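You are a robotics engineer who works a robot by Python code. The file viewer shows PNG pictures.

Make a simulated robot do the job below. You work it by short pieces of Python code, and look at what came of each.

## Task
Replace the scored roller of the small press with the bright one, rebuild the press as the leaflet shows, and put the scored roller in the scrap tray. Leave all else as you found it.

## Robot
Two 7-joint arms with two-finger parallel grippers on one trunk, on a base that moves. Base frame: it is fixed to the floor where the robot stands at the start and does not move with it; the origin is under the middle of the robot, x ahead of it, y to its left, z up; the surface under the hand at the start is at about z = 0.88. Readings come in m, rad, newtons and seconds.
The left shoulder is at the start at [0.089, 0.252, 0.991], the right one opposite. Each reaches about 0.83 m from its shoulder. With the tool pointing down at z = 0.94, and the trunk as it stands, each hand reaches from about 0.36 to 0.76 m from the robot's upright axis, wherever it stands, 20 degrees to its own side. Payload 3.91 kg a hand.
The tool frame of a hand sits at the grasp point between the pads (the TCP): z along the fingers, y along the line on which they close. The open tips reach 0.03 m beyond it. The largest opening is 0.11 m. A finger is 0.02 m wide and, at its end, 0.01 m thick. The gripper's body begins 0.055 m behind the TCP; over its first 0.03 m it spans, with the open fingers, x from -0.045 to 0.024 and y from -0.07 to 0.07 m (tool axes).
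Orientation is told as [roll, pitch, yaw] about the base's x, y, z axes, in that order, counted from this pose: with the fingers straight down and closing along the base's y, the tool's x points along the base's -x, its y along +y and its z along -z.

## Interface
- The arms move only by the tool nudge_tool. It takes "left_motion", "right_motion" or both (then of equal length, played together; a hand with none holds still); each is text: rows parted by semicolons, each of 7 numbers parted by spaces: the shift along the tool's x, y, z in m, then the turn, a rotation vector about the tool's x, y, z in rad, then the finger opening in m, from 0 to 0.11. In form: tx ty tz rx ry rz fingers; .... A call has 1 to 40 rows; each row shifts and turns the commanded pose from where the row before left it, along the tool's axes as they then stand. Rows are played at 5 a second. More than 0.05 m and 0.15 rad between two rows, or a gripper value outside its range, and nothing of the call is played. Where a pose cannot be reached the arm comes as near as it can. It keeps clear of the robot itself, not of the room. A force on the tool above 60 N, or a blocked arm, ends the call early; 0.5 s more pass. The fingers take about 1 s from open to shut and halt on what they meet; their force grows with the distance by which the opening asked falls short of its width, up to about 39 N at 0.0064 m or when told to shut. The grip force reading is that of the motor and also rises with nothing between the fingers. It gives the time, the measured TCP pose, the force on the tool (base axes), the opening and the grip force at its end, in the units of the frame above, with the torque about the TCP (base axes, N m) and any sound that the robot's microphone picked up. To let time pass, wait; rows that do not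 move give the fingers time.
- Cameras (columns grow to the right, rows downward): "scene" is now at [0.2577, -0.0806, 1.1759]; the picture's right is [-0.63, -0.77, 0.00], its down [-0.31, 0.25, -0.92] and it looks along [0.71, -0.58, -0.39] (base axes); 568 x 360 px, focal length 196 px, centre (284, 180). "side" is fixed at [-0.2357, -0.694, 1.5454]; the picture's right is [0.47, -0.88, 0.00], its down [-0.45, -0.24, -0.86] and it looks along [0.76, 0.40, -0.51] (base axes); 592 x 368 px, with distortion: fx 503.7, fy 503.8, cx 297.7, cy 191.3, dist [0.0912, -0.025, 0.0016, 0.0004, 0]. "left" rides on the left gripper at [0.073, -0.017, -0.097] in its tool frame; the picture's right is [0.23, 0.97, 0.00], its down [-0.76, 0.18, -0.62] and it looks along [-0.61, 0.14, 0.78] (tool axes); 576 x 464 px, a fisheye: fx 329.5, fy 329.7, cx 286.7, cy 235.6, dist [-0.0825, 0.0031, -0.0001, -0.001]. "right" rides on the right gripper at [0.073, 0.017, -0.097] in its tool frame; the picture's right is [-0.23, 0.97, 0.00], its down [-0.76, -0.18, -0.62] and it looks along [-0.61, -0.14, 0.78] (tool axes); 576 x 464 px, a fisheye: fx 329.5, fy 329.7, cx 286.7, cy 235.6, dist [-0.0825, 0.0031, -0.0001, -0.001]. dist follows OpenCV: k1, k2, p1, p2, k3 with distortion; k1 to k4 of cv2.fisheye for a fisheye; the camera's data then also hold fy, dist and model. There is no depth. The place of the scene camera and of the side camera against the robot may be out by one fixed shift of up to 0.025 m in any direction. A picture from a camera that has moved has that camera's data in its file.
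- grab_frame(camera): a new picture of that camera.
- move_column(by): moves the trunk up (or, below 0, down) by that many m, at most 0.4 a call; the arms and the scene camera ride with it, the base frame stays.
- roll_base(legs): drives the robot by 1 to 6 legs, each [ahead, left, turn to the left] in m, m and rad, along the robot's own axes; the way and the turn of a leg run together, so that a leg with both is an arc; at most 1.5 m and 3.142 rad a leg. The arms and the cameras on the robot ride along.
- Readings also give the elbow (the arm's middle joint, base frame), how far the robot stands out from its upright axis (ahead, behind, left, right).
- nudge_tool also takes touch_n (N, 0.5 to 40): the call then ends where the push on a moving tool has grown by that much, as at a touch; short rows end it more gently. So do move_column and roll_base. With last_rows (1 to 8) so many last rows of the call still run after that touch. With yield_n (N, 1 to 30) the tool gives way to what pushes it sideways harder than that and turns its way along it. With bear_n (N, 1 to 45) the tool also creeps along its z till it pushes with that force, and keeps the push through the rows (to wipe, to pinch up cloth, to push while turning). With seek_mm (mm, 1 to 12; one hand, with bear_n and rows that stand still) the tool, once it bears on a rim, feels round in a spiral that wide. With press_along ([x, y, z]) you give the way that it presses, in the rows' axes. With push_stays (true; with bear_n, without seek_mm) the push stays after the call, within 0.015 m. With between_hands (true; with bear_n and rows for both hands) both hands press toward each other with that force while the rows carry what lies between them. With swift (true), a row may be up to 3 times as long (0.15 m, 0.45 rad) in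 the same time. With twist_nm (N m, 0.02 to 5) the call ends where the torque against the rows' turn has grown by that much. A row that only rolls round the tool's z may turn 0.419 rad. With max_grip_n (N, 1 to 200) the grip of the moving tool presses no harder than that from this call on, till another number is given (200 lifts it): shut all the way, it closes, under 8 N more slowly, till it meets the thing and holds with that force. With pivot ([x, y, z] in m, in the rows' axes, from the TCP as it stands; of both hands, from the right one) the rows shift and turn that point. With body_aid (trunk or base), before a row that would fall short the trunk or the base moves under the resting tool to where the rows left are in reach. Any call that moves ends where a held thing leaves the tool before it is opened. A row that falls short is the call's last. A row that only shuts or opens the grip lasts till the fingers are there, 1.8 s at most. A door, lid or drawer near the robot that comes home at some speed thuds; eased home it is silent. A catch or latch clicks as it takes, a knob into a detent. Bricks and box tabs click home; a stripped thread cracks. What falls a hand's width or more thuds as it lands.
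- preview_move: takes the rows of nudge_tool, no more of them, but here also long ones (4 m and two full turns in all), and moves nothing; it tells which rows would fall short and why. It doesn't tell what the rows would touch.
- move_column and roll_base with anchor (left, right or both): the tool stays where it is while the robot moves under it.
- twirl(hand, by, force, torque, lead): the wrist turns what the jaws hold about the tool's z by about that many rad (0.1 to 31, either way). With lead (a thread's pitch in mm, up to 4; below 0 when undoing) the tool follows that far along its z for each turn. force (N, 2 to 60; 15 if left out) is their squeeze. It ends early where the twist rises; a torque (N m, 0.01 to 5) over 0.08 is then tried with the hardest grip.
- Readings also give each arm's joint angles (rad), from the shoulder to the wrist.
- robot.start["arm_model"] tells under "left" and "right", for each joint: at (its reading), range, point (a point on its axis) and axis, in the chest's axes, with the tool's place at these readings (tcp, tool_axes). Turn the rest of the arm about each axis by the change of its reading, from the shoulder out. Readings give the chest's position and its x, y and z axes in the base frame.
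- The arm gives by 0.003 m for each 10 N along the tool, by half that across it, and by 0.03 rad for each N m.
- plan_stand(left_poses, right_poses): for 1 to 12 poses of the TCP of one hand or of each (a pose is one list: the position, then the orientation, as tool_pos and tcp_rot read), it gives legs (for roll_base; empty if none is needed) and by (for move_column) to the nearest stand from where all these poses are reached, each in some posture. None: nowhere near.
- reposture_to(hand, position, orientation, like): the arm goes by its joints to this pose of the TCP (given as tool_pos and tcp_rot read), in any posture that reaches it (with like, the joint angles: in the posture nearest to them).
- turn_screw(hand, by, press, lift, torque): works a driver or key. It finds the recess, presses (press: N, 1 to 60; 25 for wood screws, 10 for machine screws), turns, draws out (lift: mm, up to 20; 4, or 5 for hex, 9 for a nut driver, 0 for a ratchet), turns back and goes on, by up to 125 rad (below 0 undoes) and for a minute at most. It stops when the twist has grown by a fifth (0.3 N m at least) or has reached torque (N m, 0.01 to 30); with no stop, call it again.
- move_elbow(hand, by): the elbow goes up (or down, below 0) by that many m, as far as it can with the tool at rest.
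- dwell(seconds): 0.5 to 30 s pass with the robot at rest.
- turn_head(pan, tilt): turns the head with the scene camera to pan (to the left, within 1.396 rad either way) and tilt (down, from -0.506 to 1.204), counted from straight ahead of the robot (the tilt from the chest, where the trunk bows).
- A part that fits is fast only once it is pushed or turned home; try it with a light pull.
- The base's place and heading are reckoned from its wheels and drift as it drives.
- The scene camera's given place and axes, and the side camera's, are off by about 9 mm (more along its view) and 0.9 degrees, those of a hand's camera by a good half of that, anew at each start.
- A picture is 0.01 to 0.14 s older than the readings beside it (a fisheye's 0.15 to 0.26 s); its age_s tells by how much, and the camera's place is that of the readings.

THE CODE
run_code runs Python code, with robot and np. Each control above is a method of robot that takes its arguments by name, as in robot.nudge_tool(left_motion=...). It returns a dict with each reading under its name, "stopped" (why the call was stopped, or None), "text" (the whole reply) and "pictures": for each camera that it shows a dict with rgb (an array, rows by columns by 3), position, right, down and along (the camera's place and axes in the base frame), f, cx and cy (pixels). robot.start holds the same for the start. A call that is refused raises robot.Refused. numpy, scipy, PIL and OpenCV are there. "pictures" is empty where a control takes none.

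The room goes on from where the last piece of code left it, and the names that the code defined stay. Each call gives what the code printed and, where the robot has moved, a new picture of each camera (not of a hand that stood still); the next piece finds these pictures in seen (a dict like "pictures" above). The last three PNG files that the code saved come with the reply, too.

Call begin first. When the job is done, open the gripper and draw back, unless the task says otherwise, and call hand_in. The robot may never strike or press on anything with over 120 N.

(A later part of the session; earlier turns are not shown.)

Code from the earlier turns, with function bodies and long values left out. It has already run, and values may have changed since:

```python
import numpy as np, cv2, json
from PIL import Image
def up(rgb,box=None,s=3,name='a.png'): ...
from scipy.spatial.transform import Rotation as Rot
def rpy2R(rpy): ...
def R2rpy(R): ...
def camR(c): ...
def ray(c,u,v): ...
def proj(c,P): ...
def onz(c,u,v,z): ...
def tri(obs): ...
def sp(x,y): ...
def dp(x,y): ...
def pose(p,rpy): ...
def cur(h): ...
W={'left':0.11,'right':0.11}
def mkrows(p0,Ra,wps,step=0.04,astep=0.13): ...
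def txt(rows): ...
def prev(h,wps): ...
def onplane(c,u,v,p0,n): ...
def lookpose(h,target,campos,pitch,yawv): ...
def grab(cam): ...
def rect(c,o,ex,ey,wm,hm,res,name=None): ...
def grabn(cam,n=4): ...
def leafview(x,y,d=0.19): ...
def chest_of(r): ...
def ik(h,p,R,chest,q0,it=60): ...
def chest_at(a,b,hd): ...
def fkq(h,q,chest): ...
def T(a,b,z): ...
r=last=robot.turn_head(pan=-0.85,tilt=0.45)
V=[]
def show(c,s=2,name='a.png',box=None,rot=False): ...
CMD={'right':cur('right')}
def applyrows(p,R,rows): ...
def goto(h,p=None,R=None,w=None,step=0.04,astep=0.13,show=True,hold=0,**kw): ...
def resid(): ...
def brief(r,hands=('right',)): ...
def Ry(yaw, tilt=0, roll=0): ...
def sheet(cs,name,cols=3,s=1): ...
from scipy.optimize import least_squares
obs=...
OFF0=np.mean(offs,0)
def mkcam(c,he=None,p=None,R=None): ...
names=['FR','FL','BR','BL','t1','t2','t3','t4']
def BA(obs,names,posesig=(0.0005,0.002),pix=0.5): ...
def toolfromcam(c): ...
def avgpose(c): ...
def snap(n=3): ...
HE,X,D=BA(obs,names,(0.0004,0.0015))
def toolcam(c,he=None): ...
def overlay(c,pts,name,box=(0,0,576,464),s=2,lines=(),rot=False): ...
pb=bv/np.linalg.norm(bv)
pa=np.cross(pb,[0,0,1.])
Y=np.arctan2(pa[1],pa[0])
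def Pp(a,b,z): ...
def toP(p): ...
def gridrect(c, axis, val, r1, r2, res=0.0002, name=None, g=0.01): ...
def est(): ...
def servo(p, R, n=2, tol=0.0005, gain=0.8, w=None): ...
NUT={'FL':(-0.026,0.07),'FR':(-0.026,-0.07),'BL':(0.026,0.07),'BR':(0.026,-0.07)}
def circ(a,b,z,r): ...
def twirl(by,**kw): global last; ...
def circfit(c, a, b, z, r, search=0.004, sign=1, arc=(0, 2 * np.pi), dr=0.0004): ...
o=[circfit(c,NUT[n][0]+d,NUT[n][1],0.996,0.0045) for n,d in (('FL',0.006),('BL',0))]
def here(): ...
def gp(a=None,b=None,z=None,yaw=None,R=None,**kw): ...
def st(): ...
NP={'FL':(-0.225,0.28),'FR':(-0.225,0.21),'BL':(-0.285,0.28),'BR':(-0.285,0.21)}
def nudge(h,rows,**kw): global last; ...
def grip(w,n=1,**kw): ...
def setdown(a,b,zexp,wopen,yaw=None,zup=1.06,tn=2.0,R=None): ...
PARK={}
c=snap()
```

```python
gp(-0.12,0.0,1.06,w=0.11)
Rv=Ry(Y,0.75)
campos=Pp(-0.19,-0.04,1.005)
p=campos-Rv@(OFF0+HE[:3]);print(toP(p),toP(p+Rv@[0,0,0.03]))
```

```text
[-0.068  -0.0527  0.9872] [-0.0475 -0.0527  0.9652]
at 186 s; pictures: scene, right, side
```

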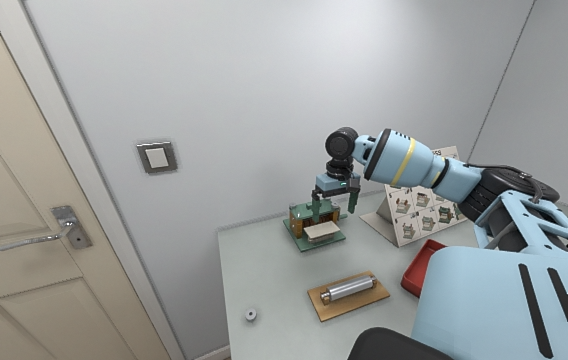

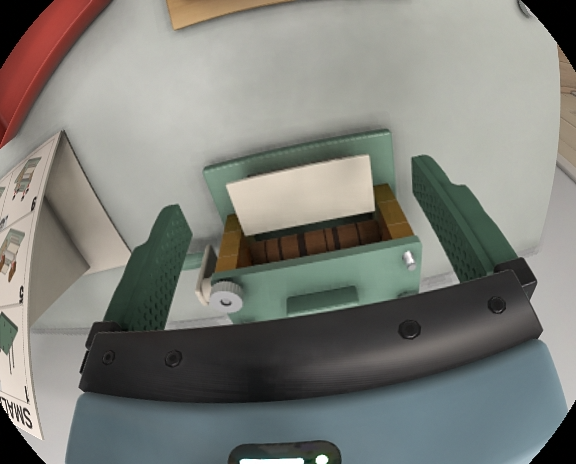

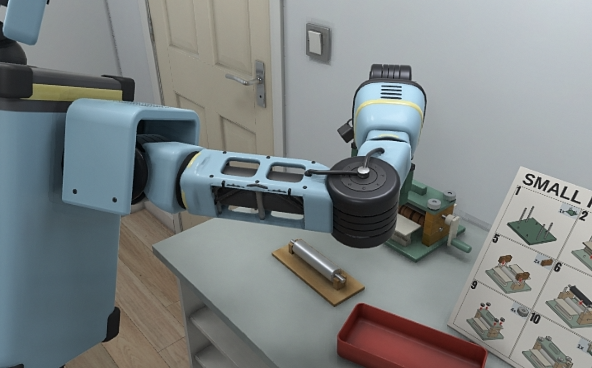

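```python
print('elbow',toP(last['right_elbow']))
Rv=Ry(Y,0.9);campos=Pp(-0.205,-0.01,0.997);p=campos-Rv@(OFF0+HE[:3]);print(toP(p),toP(p+Rv@[0,0,0.03]))
prev('right',[(p+[0,0,0.05],Rv),(p,Rv)])
goto('right',p+[0,0,0.05],Rv,show=False);goto('right',p,Rv,hold=2,step=0.015,show=False);st();print('elbow',toP(last['right_elbow']))
c=snap(5);gridrect(c,'a',-0.0365,(-0.14,0.1),(0.88,1.02),name='a.png');
```

```text
elbow [-0.3656 -0.1723  1.1871]
[-0.0817 -0.0227  0.9976] [-0.0582 -0.0227  0.9789]
every row is in reach
t=188.9 P=[-83.  -23.8 998.8] rpy=[-0.001 -0.899  0.001] F(abz)=[ 0.2  0.  -0.6] T=[0.02 0.01 0.01] w=0.1099 gf=0.0
elbow [-0.4821 -0.1709  1.012 ]
at 189 s; pictures: scene, right, side, a.png
```

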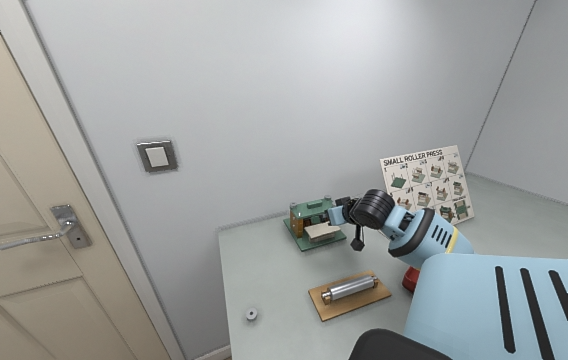

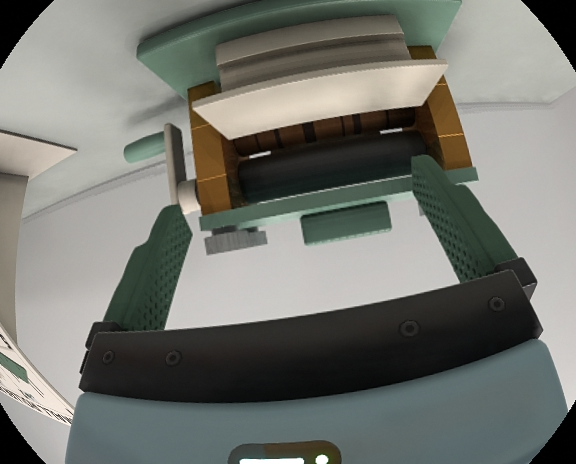

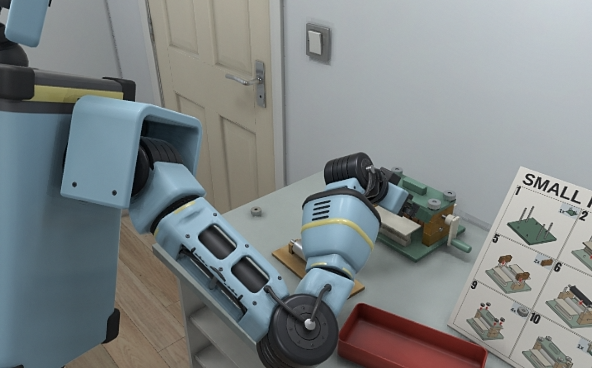

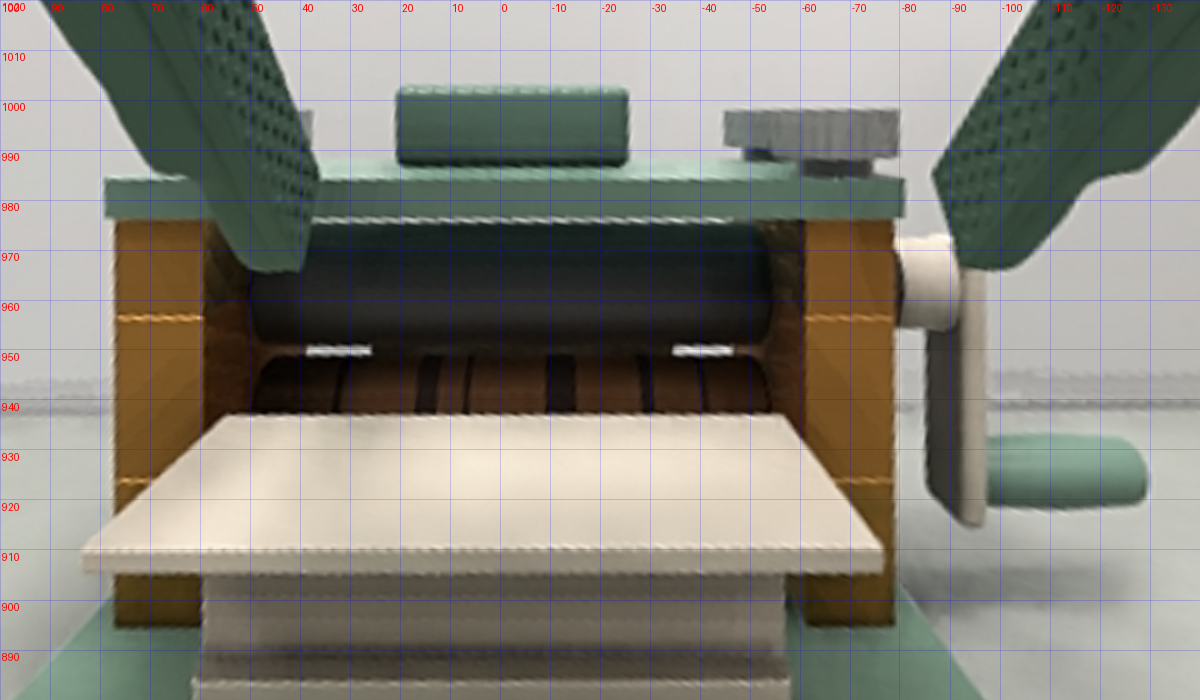

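```python
LOWV=len(V)-1;cl_=c
goto('right',p+[0,0,0.06]-0.02*pa,Rv,show=False);gp(-0.08,-0.05,1.08,yaw=Y,hold=1);print('elbow',toP(last['right_elbow']))
a=overlay(cl_,[X['t1'],Pp(-0.0365,-0.056,0.935)],None,(180,90,250,150),9);b=overlay(cl_,[X['t2'],Pp(-0.0365,0.056,0.935)],None,(390,50,460,110),9)
d=overlay(cl_,[X['FR'],X['BR']],None,(200,210,270,270),9)
im=Image.new('RGB',(1260,1080));im.paste(a,(0,0));im.paste(b,(630,0));im.paste(d,(0,540));im.save('a.png')
print(proj(cl_,[X['t1'],X['t2'],X['FR'],X['BR']]))
```

```text
elbow [-0.3588 -0.1656  1.2103]
[[192.3963 103.258 ]
 [449.5691  59.4812]
 [227.9109 248.1894]
 [249.9947 244.7943]]
at 192 s; pictures: scene, right, side, a.png
```

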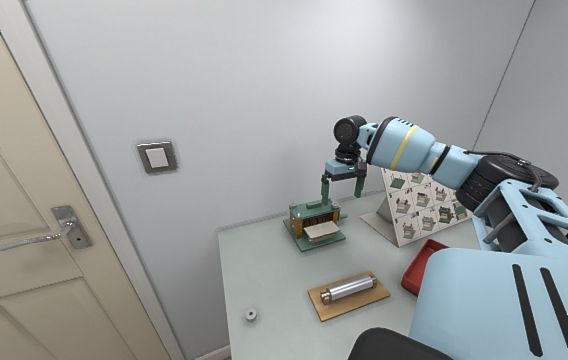

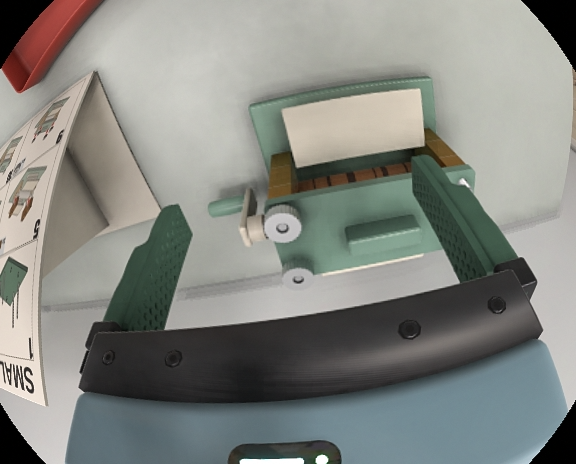

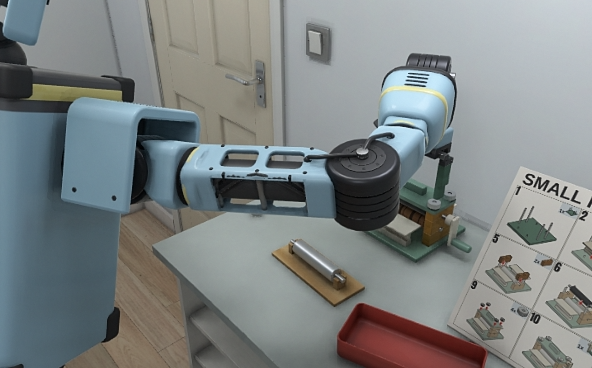

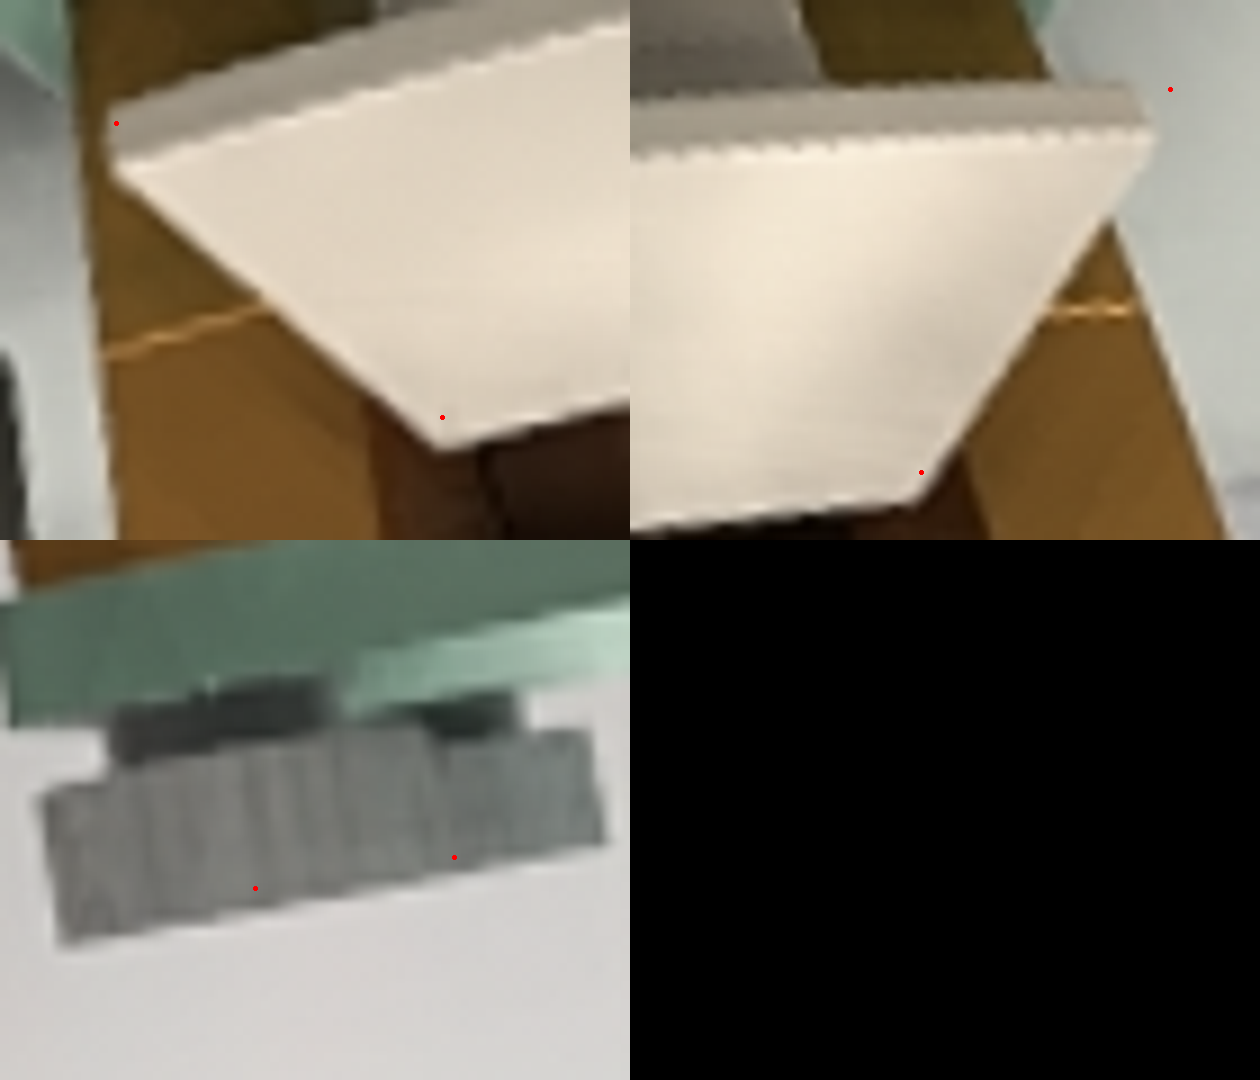

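```python
obs[LOWV]=dict(t1=(191.9,108.2),t2=(447.8,64.3),FR=(227.8,251.3),BR=(250.2,247.3))
TIP3=np.array([[0.0097,0.055,0.03],[-0.0097,0.055,0.03],[0.0097,-0.055,0.03],[-0.0097,-0.055,0.03]]);TIP2=np.array([[411.2,156.8],[412.2,192.8],[178.3,203.9],[192.2,234.0]])
def BA(obs,names,posesig=(0.0004,0.0015),pix=0.5):
    X0=np.array([tri([(mkcam(V[i]),*o[n]) for i,o in obs.items() if n in o])[0] for n in names])
    ids=list(obs)
    def f(x):
        he=x[:6];X=x[6:6+3*len(names)].reshape(-1,3);D=x[6+3*len(names):].reshape(-1,6);res=[]
        for k,i in enumerate(ids):
            c=V[i];cc=mkcam(c,he,c['tp']+D[k,:3],Rot.from_rotvec(D[k,3:]).as_matrix()@c['tR'])
            ns=list(obs[i]);res+=list((proj(cc,X[[names.index(n) for n in ns]])-np.array([obs[i][n] for n in ns])).ravel()/pix)
        return np.r_[res,(D[:,:3]/posesig[0]).ravel(),(D[:,3:]/posesig[1]).ravel(),he[:3]/0.005,he[3:]/0.01,(proj(toolcam(V[0],he),TIP3)-TIP2).ravel()/1.0]
    s=least_squares(f,np.r_[HE,X0.ravel(),np.zeros(6*len(ids))],loss='soft_l1',x_scale=0.001)
    x=s.x;n=sum(len(o) for o in obs.values())*2
    cov=np.linalg.inv(s.jac.T@s.jac)
    print('rms px',np.sqrt(np.mean(s.fun[:n]**2))*pix,'he',x[:6],'sd',np.sqrt(np.diag(cov))[:9],s.fun[-8:])
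    return x[:6],dict(zip(names,x[6:6+3*len(names)].reshape(-1,3))),x[6+3*len(names):].reshape(-1,6)
HE,X,D=BA(obs,names)
for n in X:print(n,toP(X[n]))
print(D[-1]*1000)
```

```text
rms px 0.5094143013395384 he [ 0.0039 -0.0033  0.0001  0.002   0.0036  0.0011] sd [0.0005 0.0005 0.0006 0.0018 0.0025 0.0026 0.0003 0.0004 0.0005] [-0.3461 -0.0313 -0.0964  0.0218  0.289  -0.7637  1.2076  0.1799]
FR [-0.0262 -0.0699  0.998 ]
FL [-0.0259  0.0699  0.997 ]
BR [ 0.0258 -0.0699  0.998 ]
BL [0.0259 0.0699 0.9974]
t1 [-0.0893 -0.0555  0.9368]
t2 [-0.0893  0.0562  0.9365]
t3 [ 0.0897 -0.0555  0.9355]
t4 [0.09   0.0556 0.9356]
[-0.2116  0.776  -0.9803  0.4785  0.3415 -0.0006]
at 192 s; pictures: none, as the robot has not moved
```

```python
PITCH=0.0015
def stroke(ang,lead=True,w=None,astep=0.13,**kw):
    # ang>0: anticlockwise seen from above
    n=int(np.ceil(abs(ang)/astep));w=W['right'] if w is None else w
    dz=-(ang/(2*np.pi))*PITCH/n if lead else 0
    return nudge('right',[[0,0,dz,0,0,-ang/n,w]]*n,**kw)
def undo(n,ns=8,amp=1.3):
    a,b=NUT[n]
    gp(a,b,1.06,yaw=Y,w=0.038);servo(Pp(a,b,1.036),Ry(Y),n=1)
    c=snap();o,s=circfit(c,a,b,0.998,0.0045);print('seen',o,s)
    gp(z=1.018,step=0.008,hold=1);st()
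    for k in range(ns):
        stroke(-amp if k==0 else -2*amp,lead=False,w=0.038,astep=0.3 if k else 0.13)
        grip(0.0,n=0,max_grip_n=25)
        stroke(2*amp,w=0.0);st()
        if last['stopped']:return
        if k<ns-1: grip(0.038,n=0)
undo('FR')
z0=here()[2];gp(z=z0+0.004,step=0.001,touch_n=5,hold=2);st()
```

```text
servo err mm (a,b,z) [ 1.5 -0.5 -0.3] [-0.2  0.6 -6. ]
seen [-0.0246 -0.0705] 7.2284536
t=196.6 P=[ -25.3  -68.8 1018.4] rpy=[-0.001  0.    -0.006] F(abz)=[ 0.1 -0.4 -0.4] T=[-0.02 -0.01  0.02] w=0.0379 gf=0.1
t=204.5 P=[ -26.7  -71.6 1018.1] rpy=[0.002 0.001 1.292] F(abz)=[-4.3 -3.1  0. ] T=[-0.19 -0.01 -0.01] w=0.0248 gf=22.0
t=213.1 P=[ -26.2  -70.5 1018.2] rpy=[0.003 0.001 1.295] F(abz)=[-4.2 -2.7  0.3] T=[-0.14  0.01 -0.03] w=0.0245 gf=22.1
t=221.8 P=[ -26.9  -71.2 1019.3] rpy=[-0.001  0.008  1.294] F(abz)=[-2.4 -7.5  2.7] T=[-0.09  0.04  0.  ] w=0.0246 gf=22.2
t=230.8 P=[ -26.1  -70.6 1018.3] rpy=[-0.001  0.003  1.299] F(abz)=[-0.6 -2.6 -0.3] T=[ 0.01  0.04 -0.02] w=0.0245 gf=23.0
t=239.2 P=[ -27.1  -71.1 1018.4] rpy=[0.    0.003 1.299] F(abz)=[-1.7 -3.4  1. ] T=[-0.16  0.07  0.02] w=0.0245 gf=22.7
t=247.5 P=[ -26.9  -71.9 1018.3] rpy=[0.002 0.003 1.3  ] F(abz)=[-1.4 -3.6  2.8] T=[-0.18  0.06 -0.07] w=0.0244 gf=23.1
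t=256.3 P=[ -26.3  -70.  1018.4] rpy=[0.001 0.001 1.297] F(abz)=[-4.5 -3.5  2.7] T=[-0.19  0.09  0.02] w=0.0245 gf=22.5
t=265.4 P=[ -26.6  -69.9 1018.3] rpy=[0.002 0.002 1.301] F(abz)=[-0.4 -3.4  0.4] T=[-0.06  0.01 -0.01] w=0.0246 gf=22.3
t=266.7 P=[ -25.5  -70.  1020.3] rpy=[0.    0.003 1.299] F(abz)=[ 0.2 -4.  -1. ] T=[-0.01 -0.02 -0.02] w=0.0246 gf=22.4
at 267 s; pictures: scene, right, side
```

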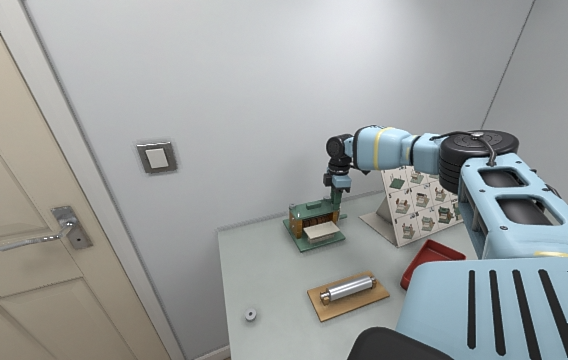

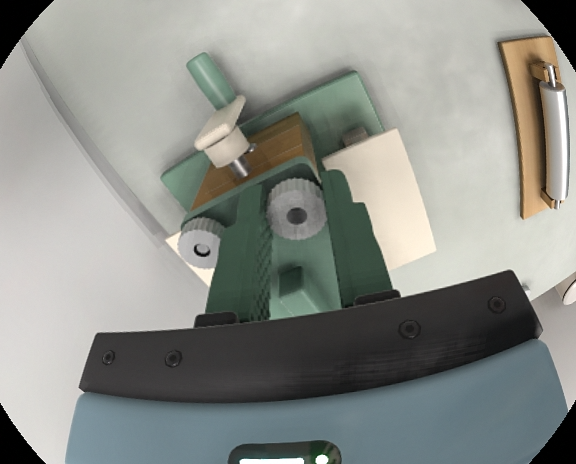

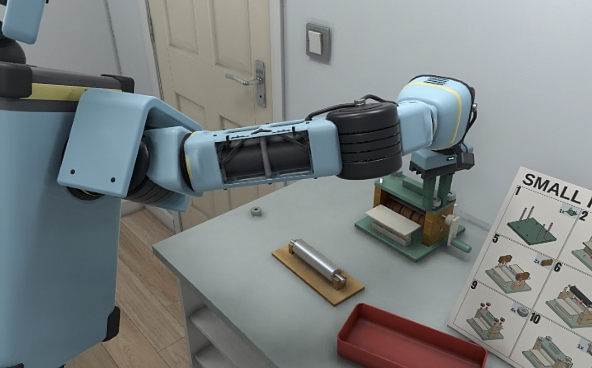

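```python
print(here(),last['text'][-300:])
for i in range(4):
    gp(z=here()[2]+0.002,step=0.001,touch_n=5,hold=2);st();print(toP(est()[0]))
    if last['stopped']:break
c=snap();show(c,3,'a.png',(126,20,466,300))
```

```text
[-0.026 -0.07   1.027] travel left (down, up): [-0.449, 0.066]
robot x, y, heading: [0.1719, 0.0608, 0.133]
stands out: [0.48, 0.28, 0.65, 0.721]
chest position: [0.1971, 0.0631, 1.1986]
chest axes: [[0.9267, 0.1234, -0.355], [-0.1318, 0.9913, 0.0004], [0.352, 0.0464, 0.9349]]
head pan, tilt: [-0.85, 0.45]
stops so far: 1
t=267.7 P=[ -26.2  -69.1 1022.7] rpy=[0.    0.002 1.299] F(abz)=[-0.5 -2.6 -1.5] T=[-0.06  0.02  0.  ] w=0.0246 gf=22.4
[-0.0264 -0.0702  1.0225]
t=268.7 P=[ -26.   -70.2 1024.7] rpy=[0.    0.002 1.299] F(abz)=[-1.2 -2.4 -1.6] T=[-0.06  0.01  0.  ] w=0.0246 gf=22.4
[-0.0265 -0.07    1.0249]
t=269.8 P=[ -25.8  -69.1 1028.6] rpy=[0.002 0.001 1.299] F(abz)=[ 0.2  0.3 -0.5] T=[-0.01  0.02  0.  ] w=0.0246 gf=22.3
[-0.0257 -0.0687  1.0285]
t=270.7 P=[ -25.9  -70.3 1030.8] rpy=[0.001 0.001 1.297] F(abz)=[ 0.   0.1 -0.1] T=[ 0.01  0.01 -0.01] w=0.0246 gf=22.3
[-0.0261 -0.0696  1.0302]
at 271 s; pictures: scene, right, side, a.png
```

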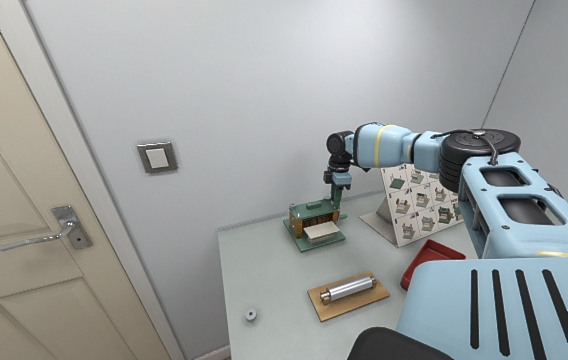

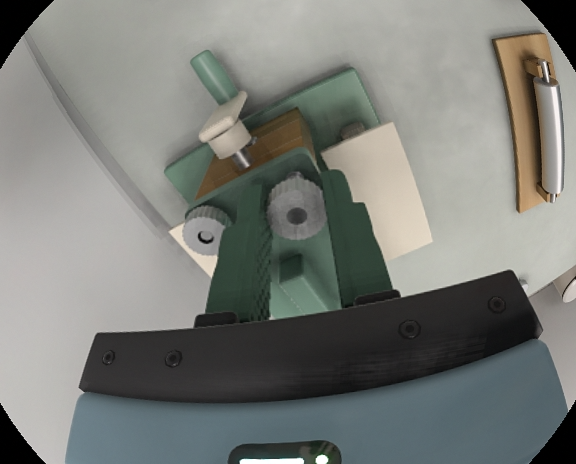

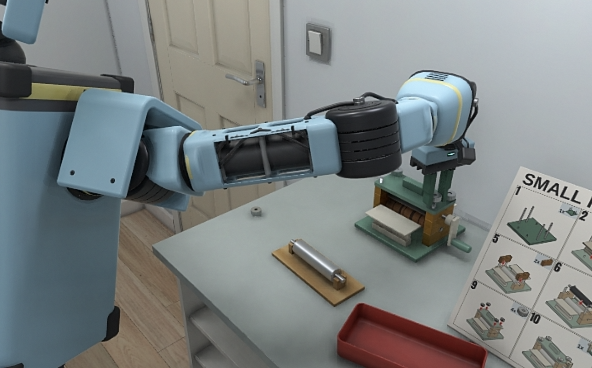

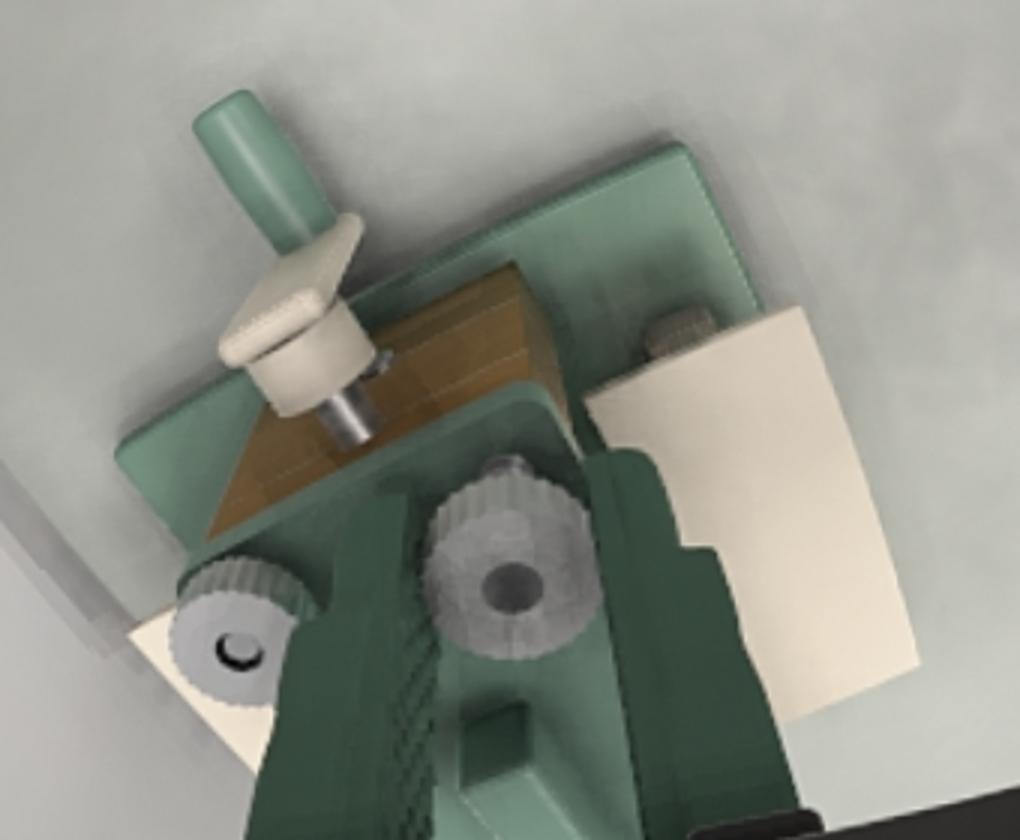

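```python
CMD['right']=(est()[0],CMD['right'][1])
gp(z=1.045,step=0.005);gp(z=1.07)
PARK['FR']=setdown(*NP['FR'],0.9105,0.042,Y,zup=1.07);print(toP(PARK['FR'][0]))
gp(z=0.95,step=0.01);gp(z=1.06,hold=2)
def test(row,n=40):
    p0,Ra=est();nudge('right',[row+[W['right']]]*(n-2)+[[0]*6+[W['right']]]*2);p1,Rb=est()
    print(row,'exp',np.array(row)*(n-2)*1000,'got',np.round(Ra.T@(p1-p0)*1000,1),np.round(Rot.from_matrix(Ra.T@Rb).as_rotvec()*1000,1))
test([0.00004,0.00006,-0.00014,0,0,0.0004])
test([-0.00004,-0.00006,0.00014,0,0,-0.0004])
test([0,0,-0.00004,0,0,-0.02]);test([0,0,-0.00014,0,0,0.02])
```

```text
servo err mm (a,b,z) [0.4 0.6 1. ] [-0.5 -3.4 -0.5]
t=281.4 P=[-226.5  209.5  910.2] rpy=[ 0.001 -0.003 -0.001] F(abz)=[ 0.6 -1.  -0.4] T=[-0.04  0.05 -0.01] w=0.0246 gf=21.8 stopped in row 13 (right hand): the force on the tool changed by as much as was asked; the commanded pose now lies on the row's line, as far along as the tool got
[-0.2262  0.2094  0.9099]
[4e-05, 6e-05, -0.00014, 0, 0, 0.0004] exp [ 1.52  2.28 -5.32  0.    0.   15.2 ] got [-2.9  2.  -4.5] [-0.4  0.  10.2]
[-4e-05, -6e-05, 0.00014, 0, 0, -0.0004] exp [ -1.52  -2.28   5.32   0.     0.   -15.2 ] got [ 1.5 -3.9  4.3] [-0.1  0.8 -9.2]
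[0, 0, -4e-05, 0, 0, -0.02] exp [   0.      0.     -1.52    0.      0.   -760.  ] got [ 0.8  0.2 -0.6] [  -0.6    2.  -763. ]
[0, 0, -0.00014, 0, 0, 0.02] exp [  0.     0.    -5.32   0.     0.   760.  ] got [ 0.3 -1.5 -3. ] [  2.8   2.2 759.9]
at 318 s; pictures: scene, right, side
```

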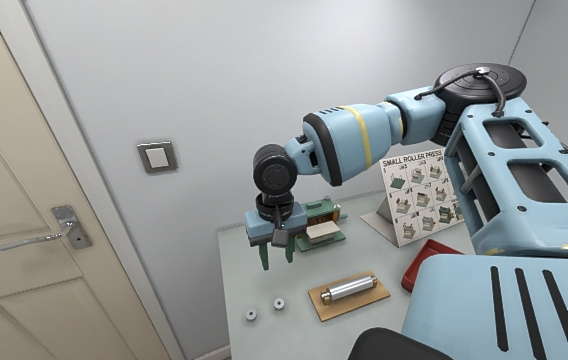

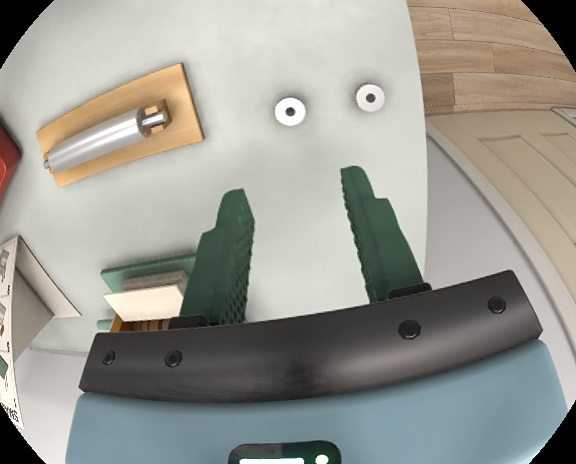

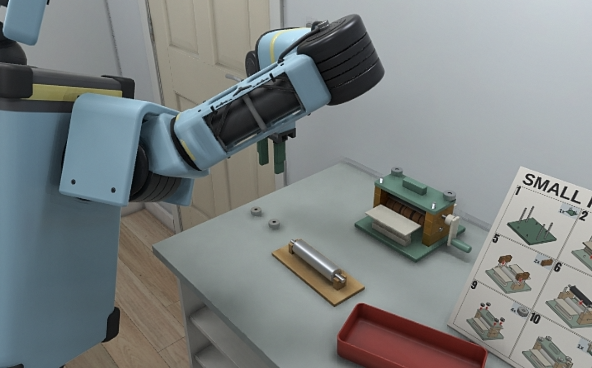

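```python
_nudge0=nudge
def quant(rows):
    out=[];p=np.zeros(3);R=np.eye(3);pq=np.zeros(3);Rq=np.eye(3)
    for row in rows:
        row=np.array(row,float)
        if np.abs(row[:6]).max()<1e-9: out.append([0]*6+[row[6]]);continue
        p,R=applyrows(p,R,[row])
        d=np.round(Rq.T@(p-pq),4);rv=np.round(Rot.from_matrix(Rq.T@R).as_rotvec(),4)
        q=list(d)+list(rv)+[row[6]];pq,Rq=applyrows(pq,Rq,[q]);out.append(q)
    return out
def nudge(h,rows,**kw): return _nudge0(h,quant(rows),**kw)
CMD['right']=est()
def undo(n,ns=8,amp=1.3):
    a,b=NUT[n]
    gp(a,b,1.06,yaw=Y,w=0.038);servo(Pp(a,b,1.036),Ry(Y),n=2)
    c=snap();o,s=circfit(c,a,b,0.998,0.0045);print('seen',o,s)
    gp(z=1.0175,step=0.008,hold=1);st()
    for k in range(ns):
        stroke(-amp if k==0 else -2*amp,lead=False,w=0.038,astep=0.3 if k else 0.13)
        grip(0.0,n=0,max_grip_n=25)
        stroke(2*amp,w=0.0);st()
        if last['stopped']:return
        if k<ns-1: grip(0.038,n=0)
    for i in range(4):
        gp(z=here()[2]+0.003,step=0.001,touch_n=5,hold=2);st()
        if last['stopped']:break
undo('BL')
c=snap();show(c,3,'a.png',(126,20,466,300))
```

```text
servo err mm (a,b,z) [ 0.3 -0.6  0.6] [-0.6 -0.2  2.5]
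seen [0.0262 0.0698] 6.9134326
t=322.7 P=[  25.6   70.3 1018.5] rpy=[ 0.    -0.001  0.003] F(abz)=[0.2 0.3 0. ] T=[-0.01 -0.01 -0.02] w=0.0376 gf=0.0
t=330.6 P=[  25.7   70.5 1019.6] rpy=[-0.002 -0.002  1.307] F(abz)=[-2.5  4.3 -0.3] T=[-0.03 -0.06 -0.03] w=0.0245 gf=22.1
t=339.2 P=[  25.6   70.  1018.9] rpy=[0.002 0.002 1.304] F(abz)=[-2.3  4.4 -0.3] T=[ 0.01 -0.08 -0.01] w=0.0247 gf=21.9
t=348.0 P=[  26.6   71.2 1020.7] rpy=[ 0.001 -0.007  1.309] F(abz)=[0.1 5.4 0.2] T=[ 0.08  0.11 -0.03] w=0.0242 gf=22.7
t=356.6 P=[  25.5   71.6 1020. ] rpy=[-0.002 -0.003  1.309] F(abz)=[-0.   5.8  0.1] T=[ 0.05 -0.04 -0.02] w=0.0244 gf=22.9
t=365.3 P=[  27.    71.  1020.9] rpy=[0.001 0.    1.304] F(abz)=[-3.5  1.1  0.6] T=[-0.02 -0.02 -0.04] w=0.0245 gf=23.0
t=373.6 P=[  25.1   71.2 1022.1] rpy=[ 0.003 -0.006  1.308] F(abz)=[-1.4  3.2 -0.7] T=[ 0.04  0.05 -0.01] w=0.0241 gf=22.9
t=381.9 P=[  25.1   71.2 1022.7] rpy=[0.002 0.    1.308] F(abz)=[-1.4  3.5 -0.2] T=[-0.01 -0.02  0.01] w=0.0243 gf=22.6
t=390.6 P=[  26.5   70.7 1022.7] rpy=[ 0.004 -0.006  1.311] F(abz)=[-2.   3.  -0.7] T=[0.04 0.07 0.04] w=0.0242 gf=22.6
t=391.7 P=[  26.    70.6 1025.5] rpy=[ 0.004 -0.006  1.311] F(abz)=[-1.6  3.1 -2.1] T=[0.09 0.06 0.01] w=0.0242 gf=22.6
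t=392.9 P=[  26.2   69.9 1028.9] rpy=[ 0.005 -0.006  1.311] F(abz)=[-1.2  3.6 -2.2] T=[0.11 0.07 0.02] w=0.0242 gf=22.5
t=394.2 P=[  27.    69.2 1031.7] rpy=[ 0.005 -0.003  1.305] F(abz)=[ 0.1 -0.4 -0. ] T=[-0.   -0.02 -0.01] w=0.0242 gf=22.8
t=395.4 P=[  27.2   68.8 1034.1] rpy=[ 0.005 -0.005  1.305] F(abz)=[ 0.1  0.2 -0. ] T=[-0.03 -0.01  0.02] w=0.0242 gf=22.6
at 395 s; pictures: scene, right, side, a.png
```

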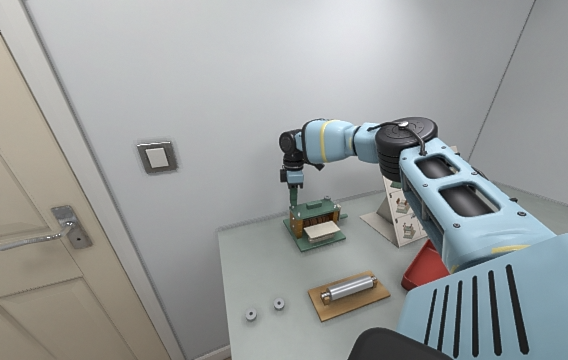

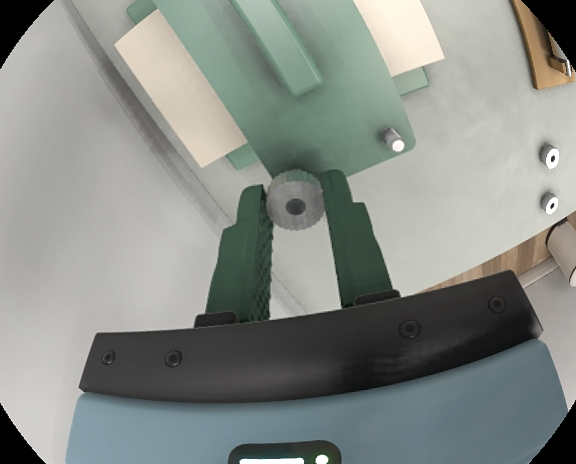

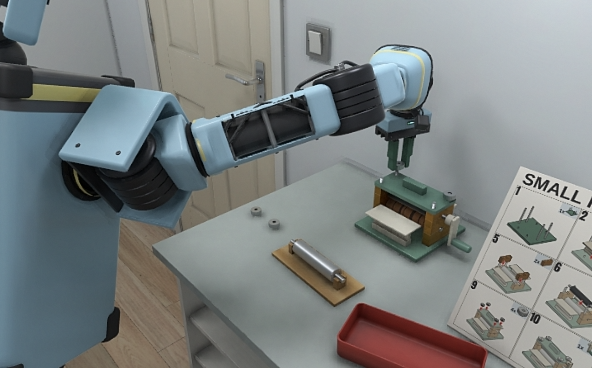

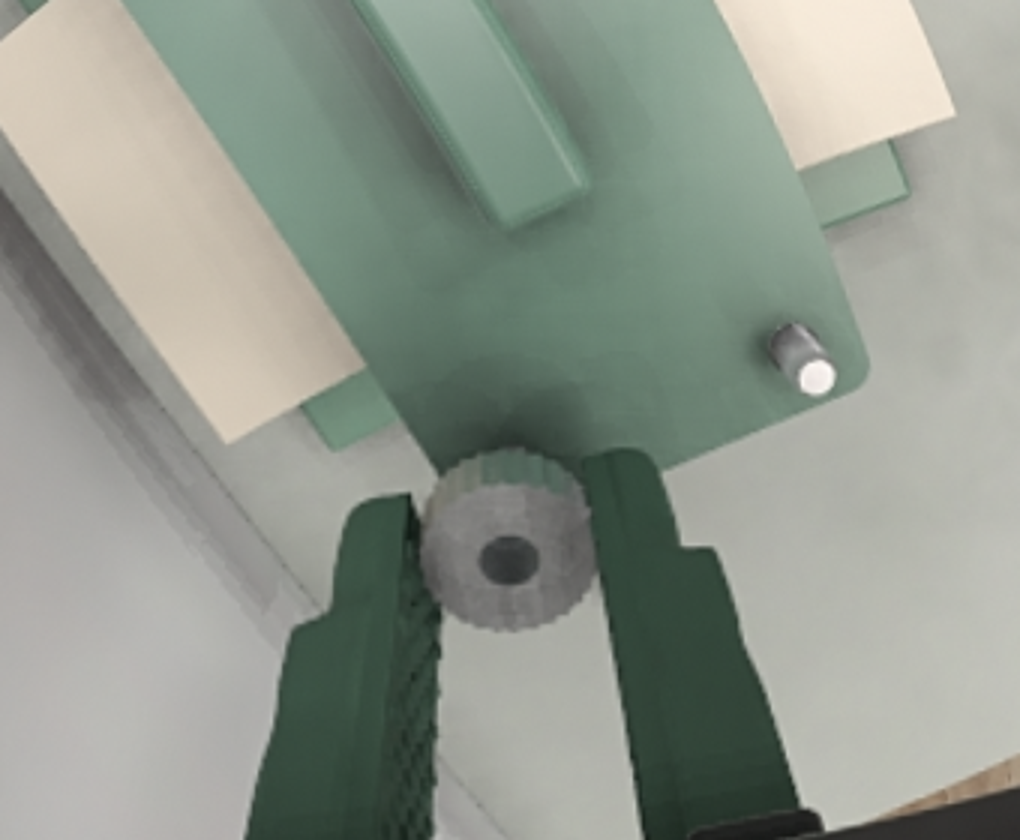

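```python
gp(z=1.045,step=0.005);gp(z=1.07)
PARK['BL']=setdown(*NP['BL'],0.913,0.042,Y,zup=1.07);print(toP(PARK['BL'][0]))
gp(z=0.95,step=0.01);gp(z=1.07)
PITCH=0.00125
undo('BR')
c=snap();show(c,3,'a.png',(126,20,466,300))
```

```text
servo err mm (a,b,z) [-0.3  0.5  0.5] [-7.7 -0.9 -0.6]
t=406.1 P=[-286.   278.7  910.2] rpy=[-0.008 -0.003 -0.001] F(abz)=[-0.4 -0.5 -0.4] T=[-0.02 -0.01  0.  ] w=0.0 gf=0.0 stopped in row 16 (right hand): the force on the tool changed by as much as was asked; the commanded pose now lies on the row's line, as far along as the tool got
[-0.2856  0.2793  0.9106]
servo err mm (a,b,z) [ 0.2 -0.6 -0.5] [ 5.  -1.8  1.4]
seen [ 0.0261 -0.0701] 7.2685175
t=416.1 P=[  26.1  -71.4 1017. ] rpy=[0.006 0.    0.001] F(abz)=[ 0.5  0.9 -0.2] T=[-0.02  0.   -0.02] w=0.0382 gf=0.1
t=423.8 P=[  25.3  -69.1 1016. ] rpy=[0.003 0.004 1.306] F(abz)=[-3.8  1.1  0.7] T=[-0.04 -0.03 -0.04] w=0.0244 gf=22.5
t=432.1 P=[  25.6  -69.3 1016.6] rpy=[-0.004  0.     1.307] F(abz)=[-2.8  2.9 -0.6] T=[-0.02 -0.04 -0.01] w=0.0245 gf=22.5
t=440.4 P=[  26.2  -70.1 1016.4] rpy=[ 0.    -0.003  1.303] F(abz)=[-2.7  3.8  0. ] T=[ 0.03 -0.11 -0.04] w=0.0244 gf=22.9
t=448.9 P=[  26.4  -69.8 1018.3] rpy=[ 0.    -0.001  1.31 ] F(abz)=[-1.8  4.4  0.2] T=[-0.03 -0.1  -0.03] w=0.0247 gf=22.6
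t=457.5 P=[  25.9  -68.7 1016.9] rpy=[ 0.001 -0.003  1.308] F(abz)=[-2.   3.7 -0.4] T=[-0.04 -0.05 -0.03] w=0.0243 gf=23.3
t=466.1 P=[  26.5  -69.8 1021.1] rpy=[ 0.001 -0.002  1.308] F(abz)=[-2.8 -0.7  1.9] T=[ 0.07  0.01 -0.03] w=0.0243 gf=21.8
t=474.8 P=[  25.2  -70.  1021.1] rpy=[0.001 0.005 1.306] F(abz)=[-2.6  1.2  2.3] T=[-0.05 -0.02 -0.02] w=0.0241 gf=22.3
t=483.2 P=[  25.5  -70.4 1019.2] rpy=[0.001 0.    1.311] F(abz)=[-1.6  3.9 -0.1] T=[0.08 0.01 0.02] w=0.024 gf=22.4
t=484.3 P=[  25.9  -69.3 1021.9] rpy=[-0.001  0.     1.311] F(abz)=[-0.7  2.6 -1. ] T=[ 0.06  0.02 -0.03] w=0.024 gf=22.7
t=485.5 P=[  26.5  -68.9 1025.2] rpy=[-0.001 -0.001  1.311] F(abz)=[-1.8  3.5 -1.9] T=[ 0.1   0.06 -0.01] w=0.024 gf=22.7
t=486.9 P=[  26.3  -70.  1028.4] rpy=[-0.001  0.001  1.308] F(abz)=[0.  0.3 0.2] T=[ 0.01  0.   -0.01] w=0.024 gf=22.5
t=488.0 P=[  26.7  -70.7 1031.6] rpy=[-0.001  0.001  1.308] F(abz)=[ 0.  -0.  -0.6] T=[-0.01 -0.01  0.  ] w=0.024 gf=22.7
at 488 s; hardest force stop 88 N; pictures: scene, right, side, a.png
```

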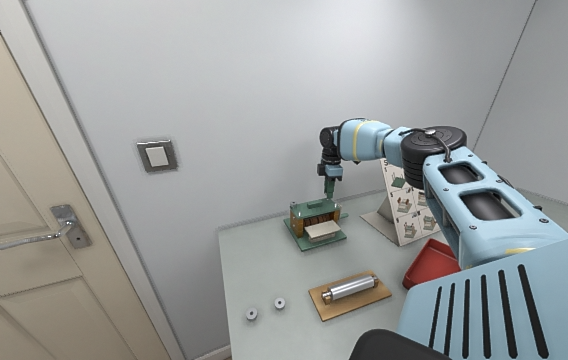

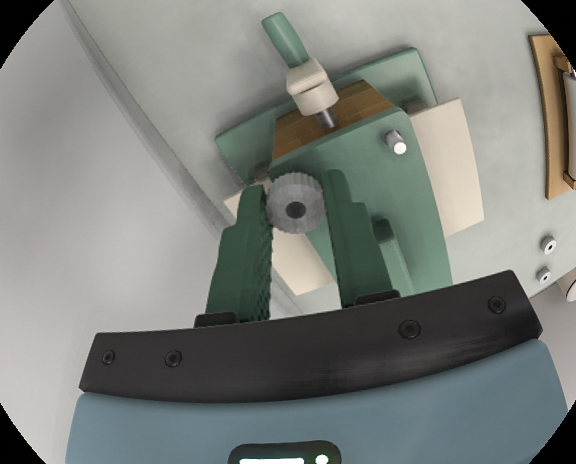

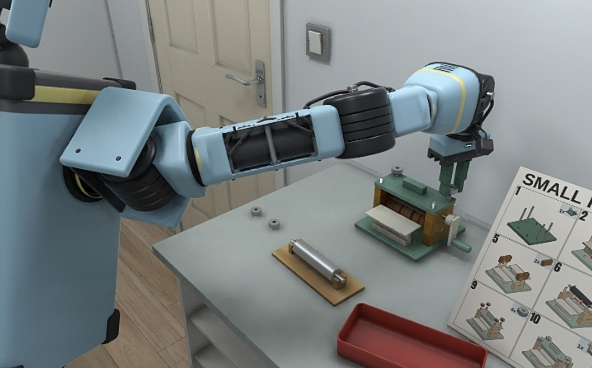

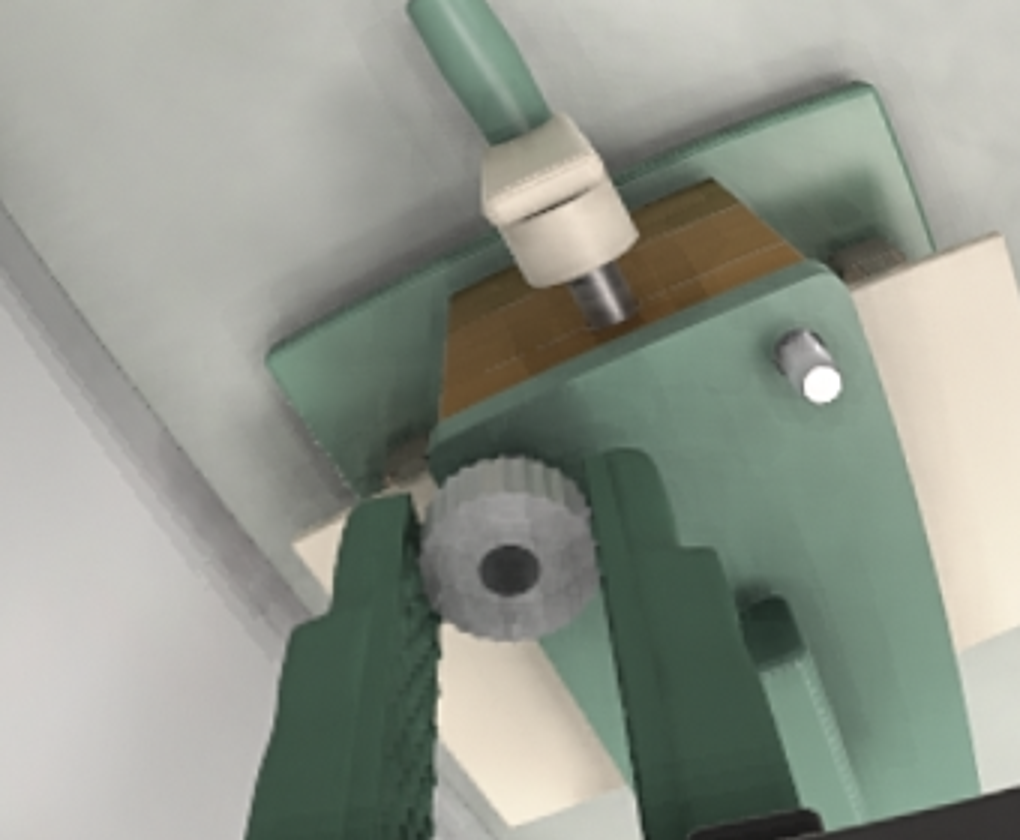

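```python
HIST=[]
_nudge1=nudge
class Stop(Exception):pass
def nudge(h,rows,**kw):
    r=_nudge1(h,rows,**kw);HIST.append(r['text'])
    if r['stopped'] and not any(k in kw for k in('touch_n','twist_nm','bear_n','seek_mm')):
        st();raise Stop(r['stopped'])
    return r
up(grab('side')['rgb'],(350,130,490,270),7,'b.png')
for i in range(8):
    gp(z=here()[2]+0.002,step=0.0005,touch_n=4,hold=2);st()
    if last['stopped']:break
c=snap();show(c,3,'a.png',(126,20,466,300))
```

```text
t=489.4 P=[  26.3  -69.8 1034.2] rpy=[-0.001  0.001  1.308] F(abz)=[-0.1  0.5 -0.3] T=[0.   0.02 0.02] w=0.024 gf=22.0
t=490.8 P=[  26.   -70.7 1035.2] rpy=[-0.001  0.001  1.308] F(abz)=[-0.1  0.1 -0.1] T=[ 0.01 -0.04  0.02] w=0.024 gf=22.6
t=492.2 P=[  26.7  -70.  1038.3] rpy=[-0.001  0.001  1.308] F(abz)=[ 0.1  0.1 -0.2] T=[ 0.04  0.01 -0.05] w=0.024 gf=22.8
t=493.6 P=[  26.3  -70.4 1040.9] rpy=[-0.001  0.001  1.308] F(abz)=[ 0.1  0.  -0.4] T=[0.   0.   0.01] w=0.024 gf=22.6
t=495.0 P=[  25.6  -70.7 1042.9] rpy=[-0.001  0.001  1.308] F(abz)=[-0.2 -0.3 -0.2] T=[ 0.01 -0.01 -0.02] w=0.024 gf=23.0
t=496.4 P=[  26.5  -69.8 1044. ] rpy=[-0.001  0.001  1.308] F(abz)=[-0.1  0.  -0.7] T=[ 0.   -0.01  0.03] w=0.024 gf=22.4
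t=497.8 P=[  26.8  -70.3 1045.7] rpy=[-0.001  0.001  1.308] F(abz)=[-0.2 -0.2 -0.7] T=[-0.02  0.03  0.01] w=0.024 gf=22.5
t=499.2 P=[  26.7  -71.  1047.9] rpy=[-0.001  0.001  1.308] F(abz)=[ 0.1 -0.1 -0.2] T=[ 0.04 -0.   -0.02] w=0.024 gf=22.6
at 499 s; pictures: scene, right, side, b.png, a.png
```

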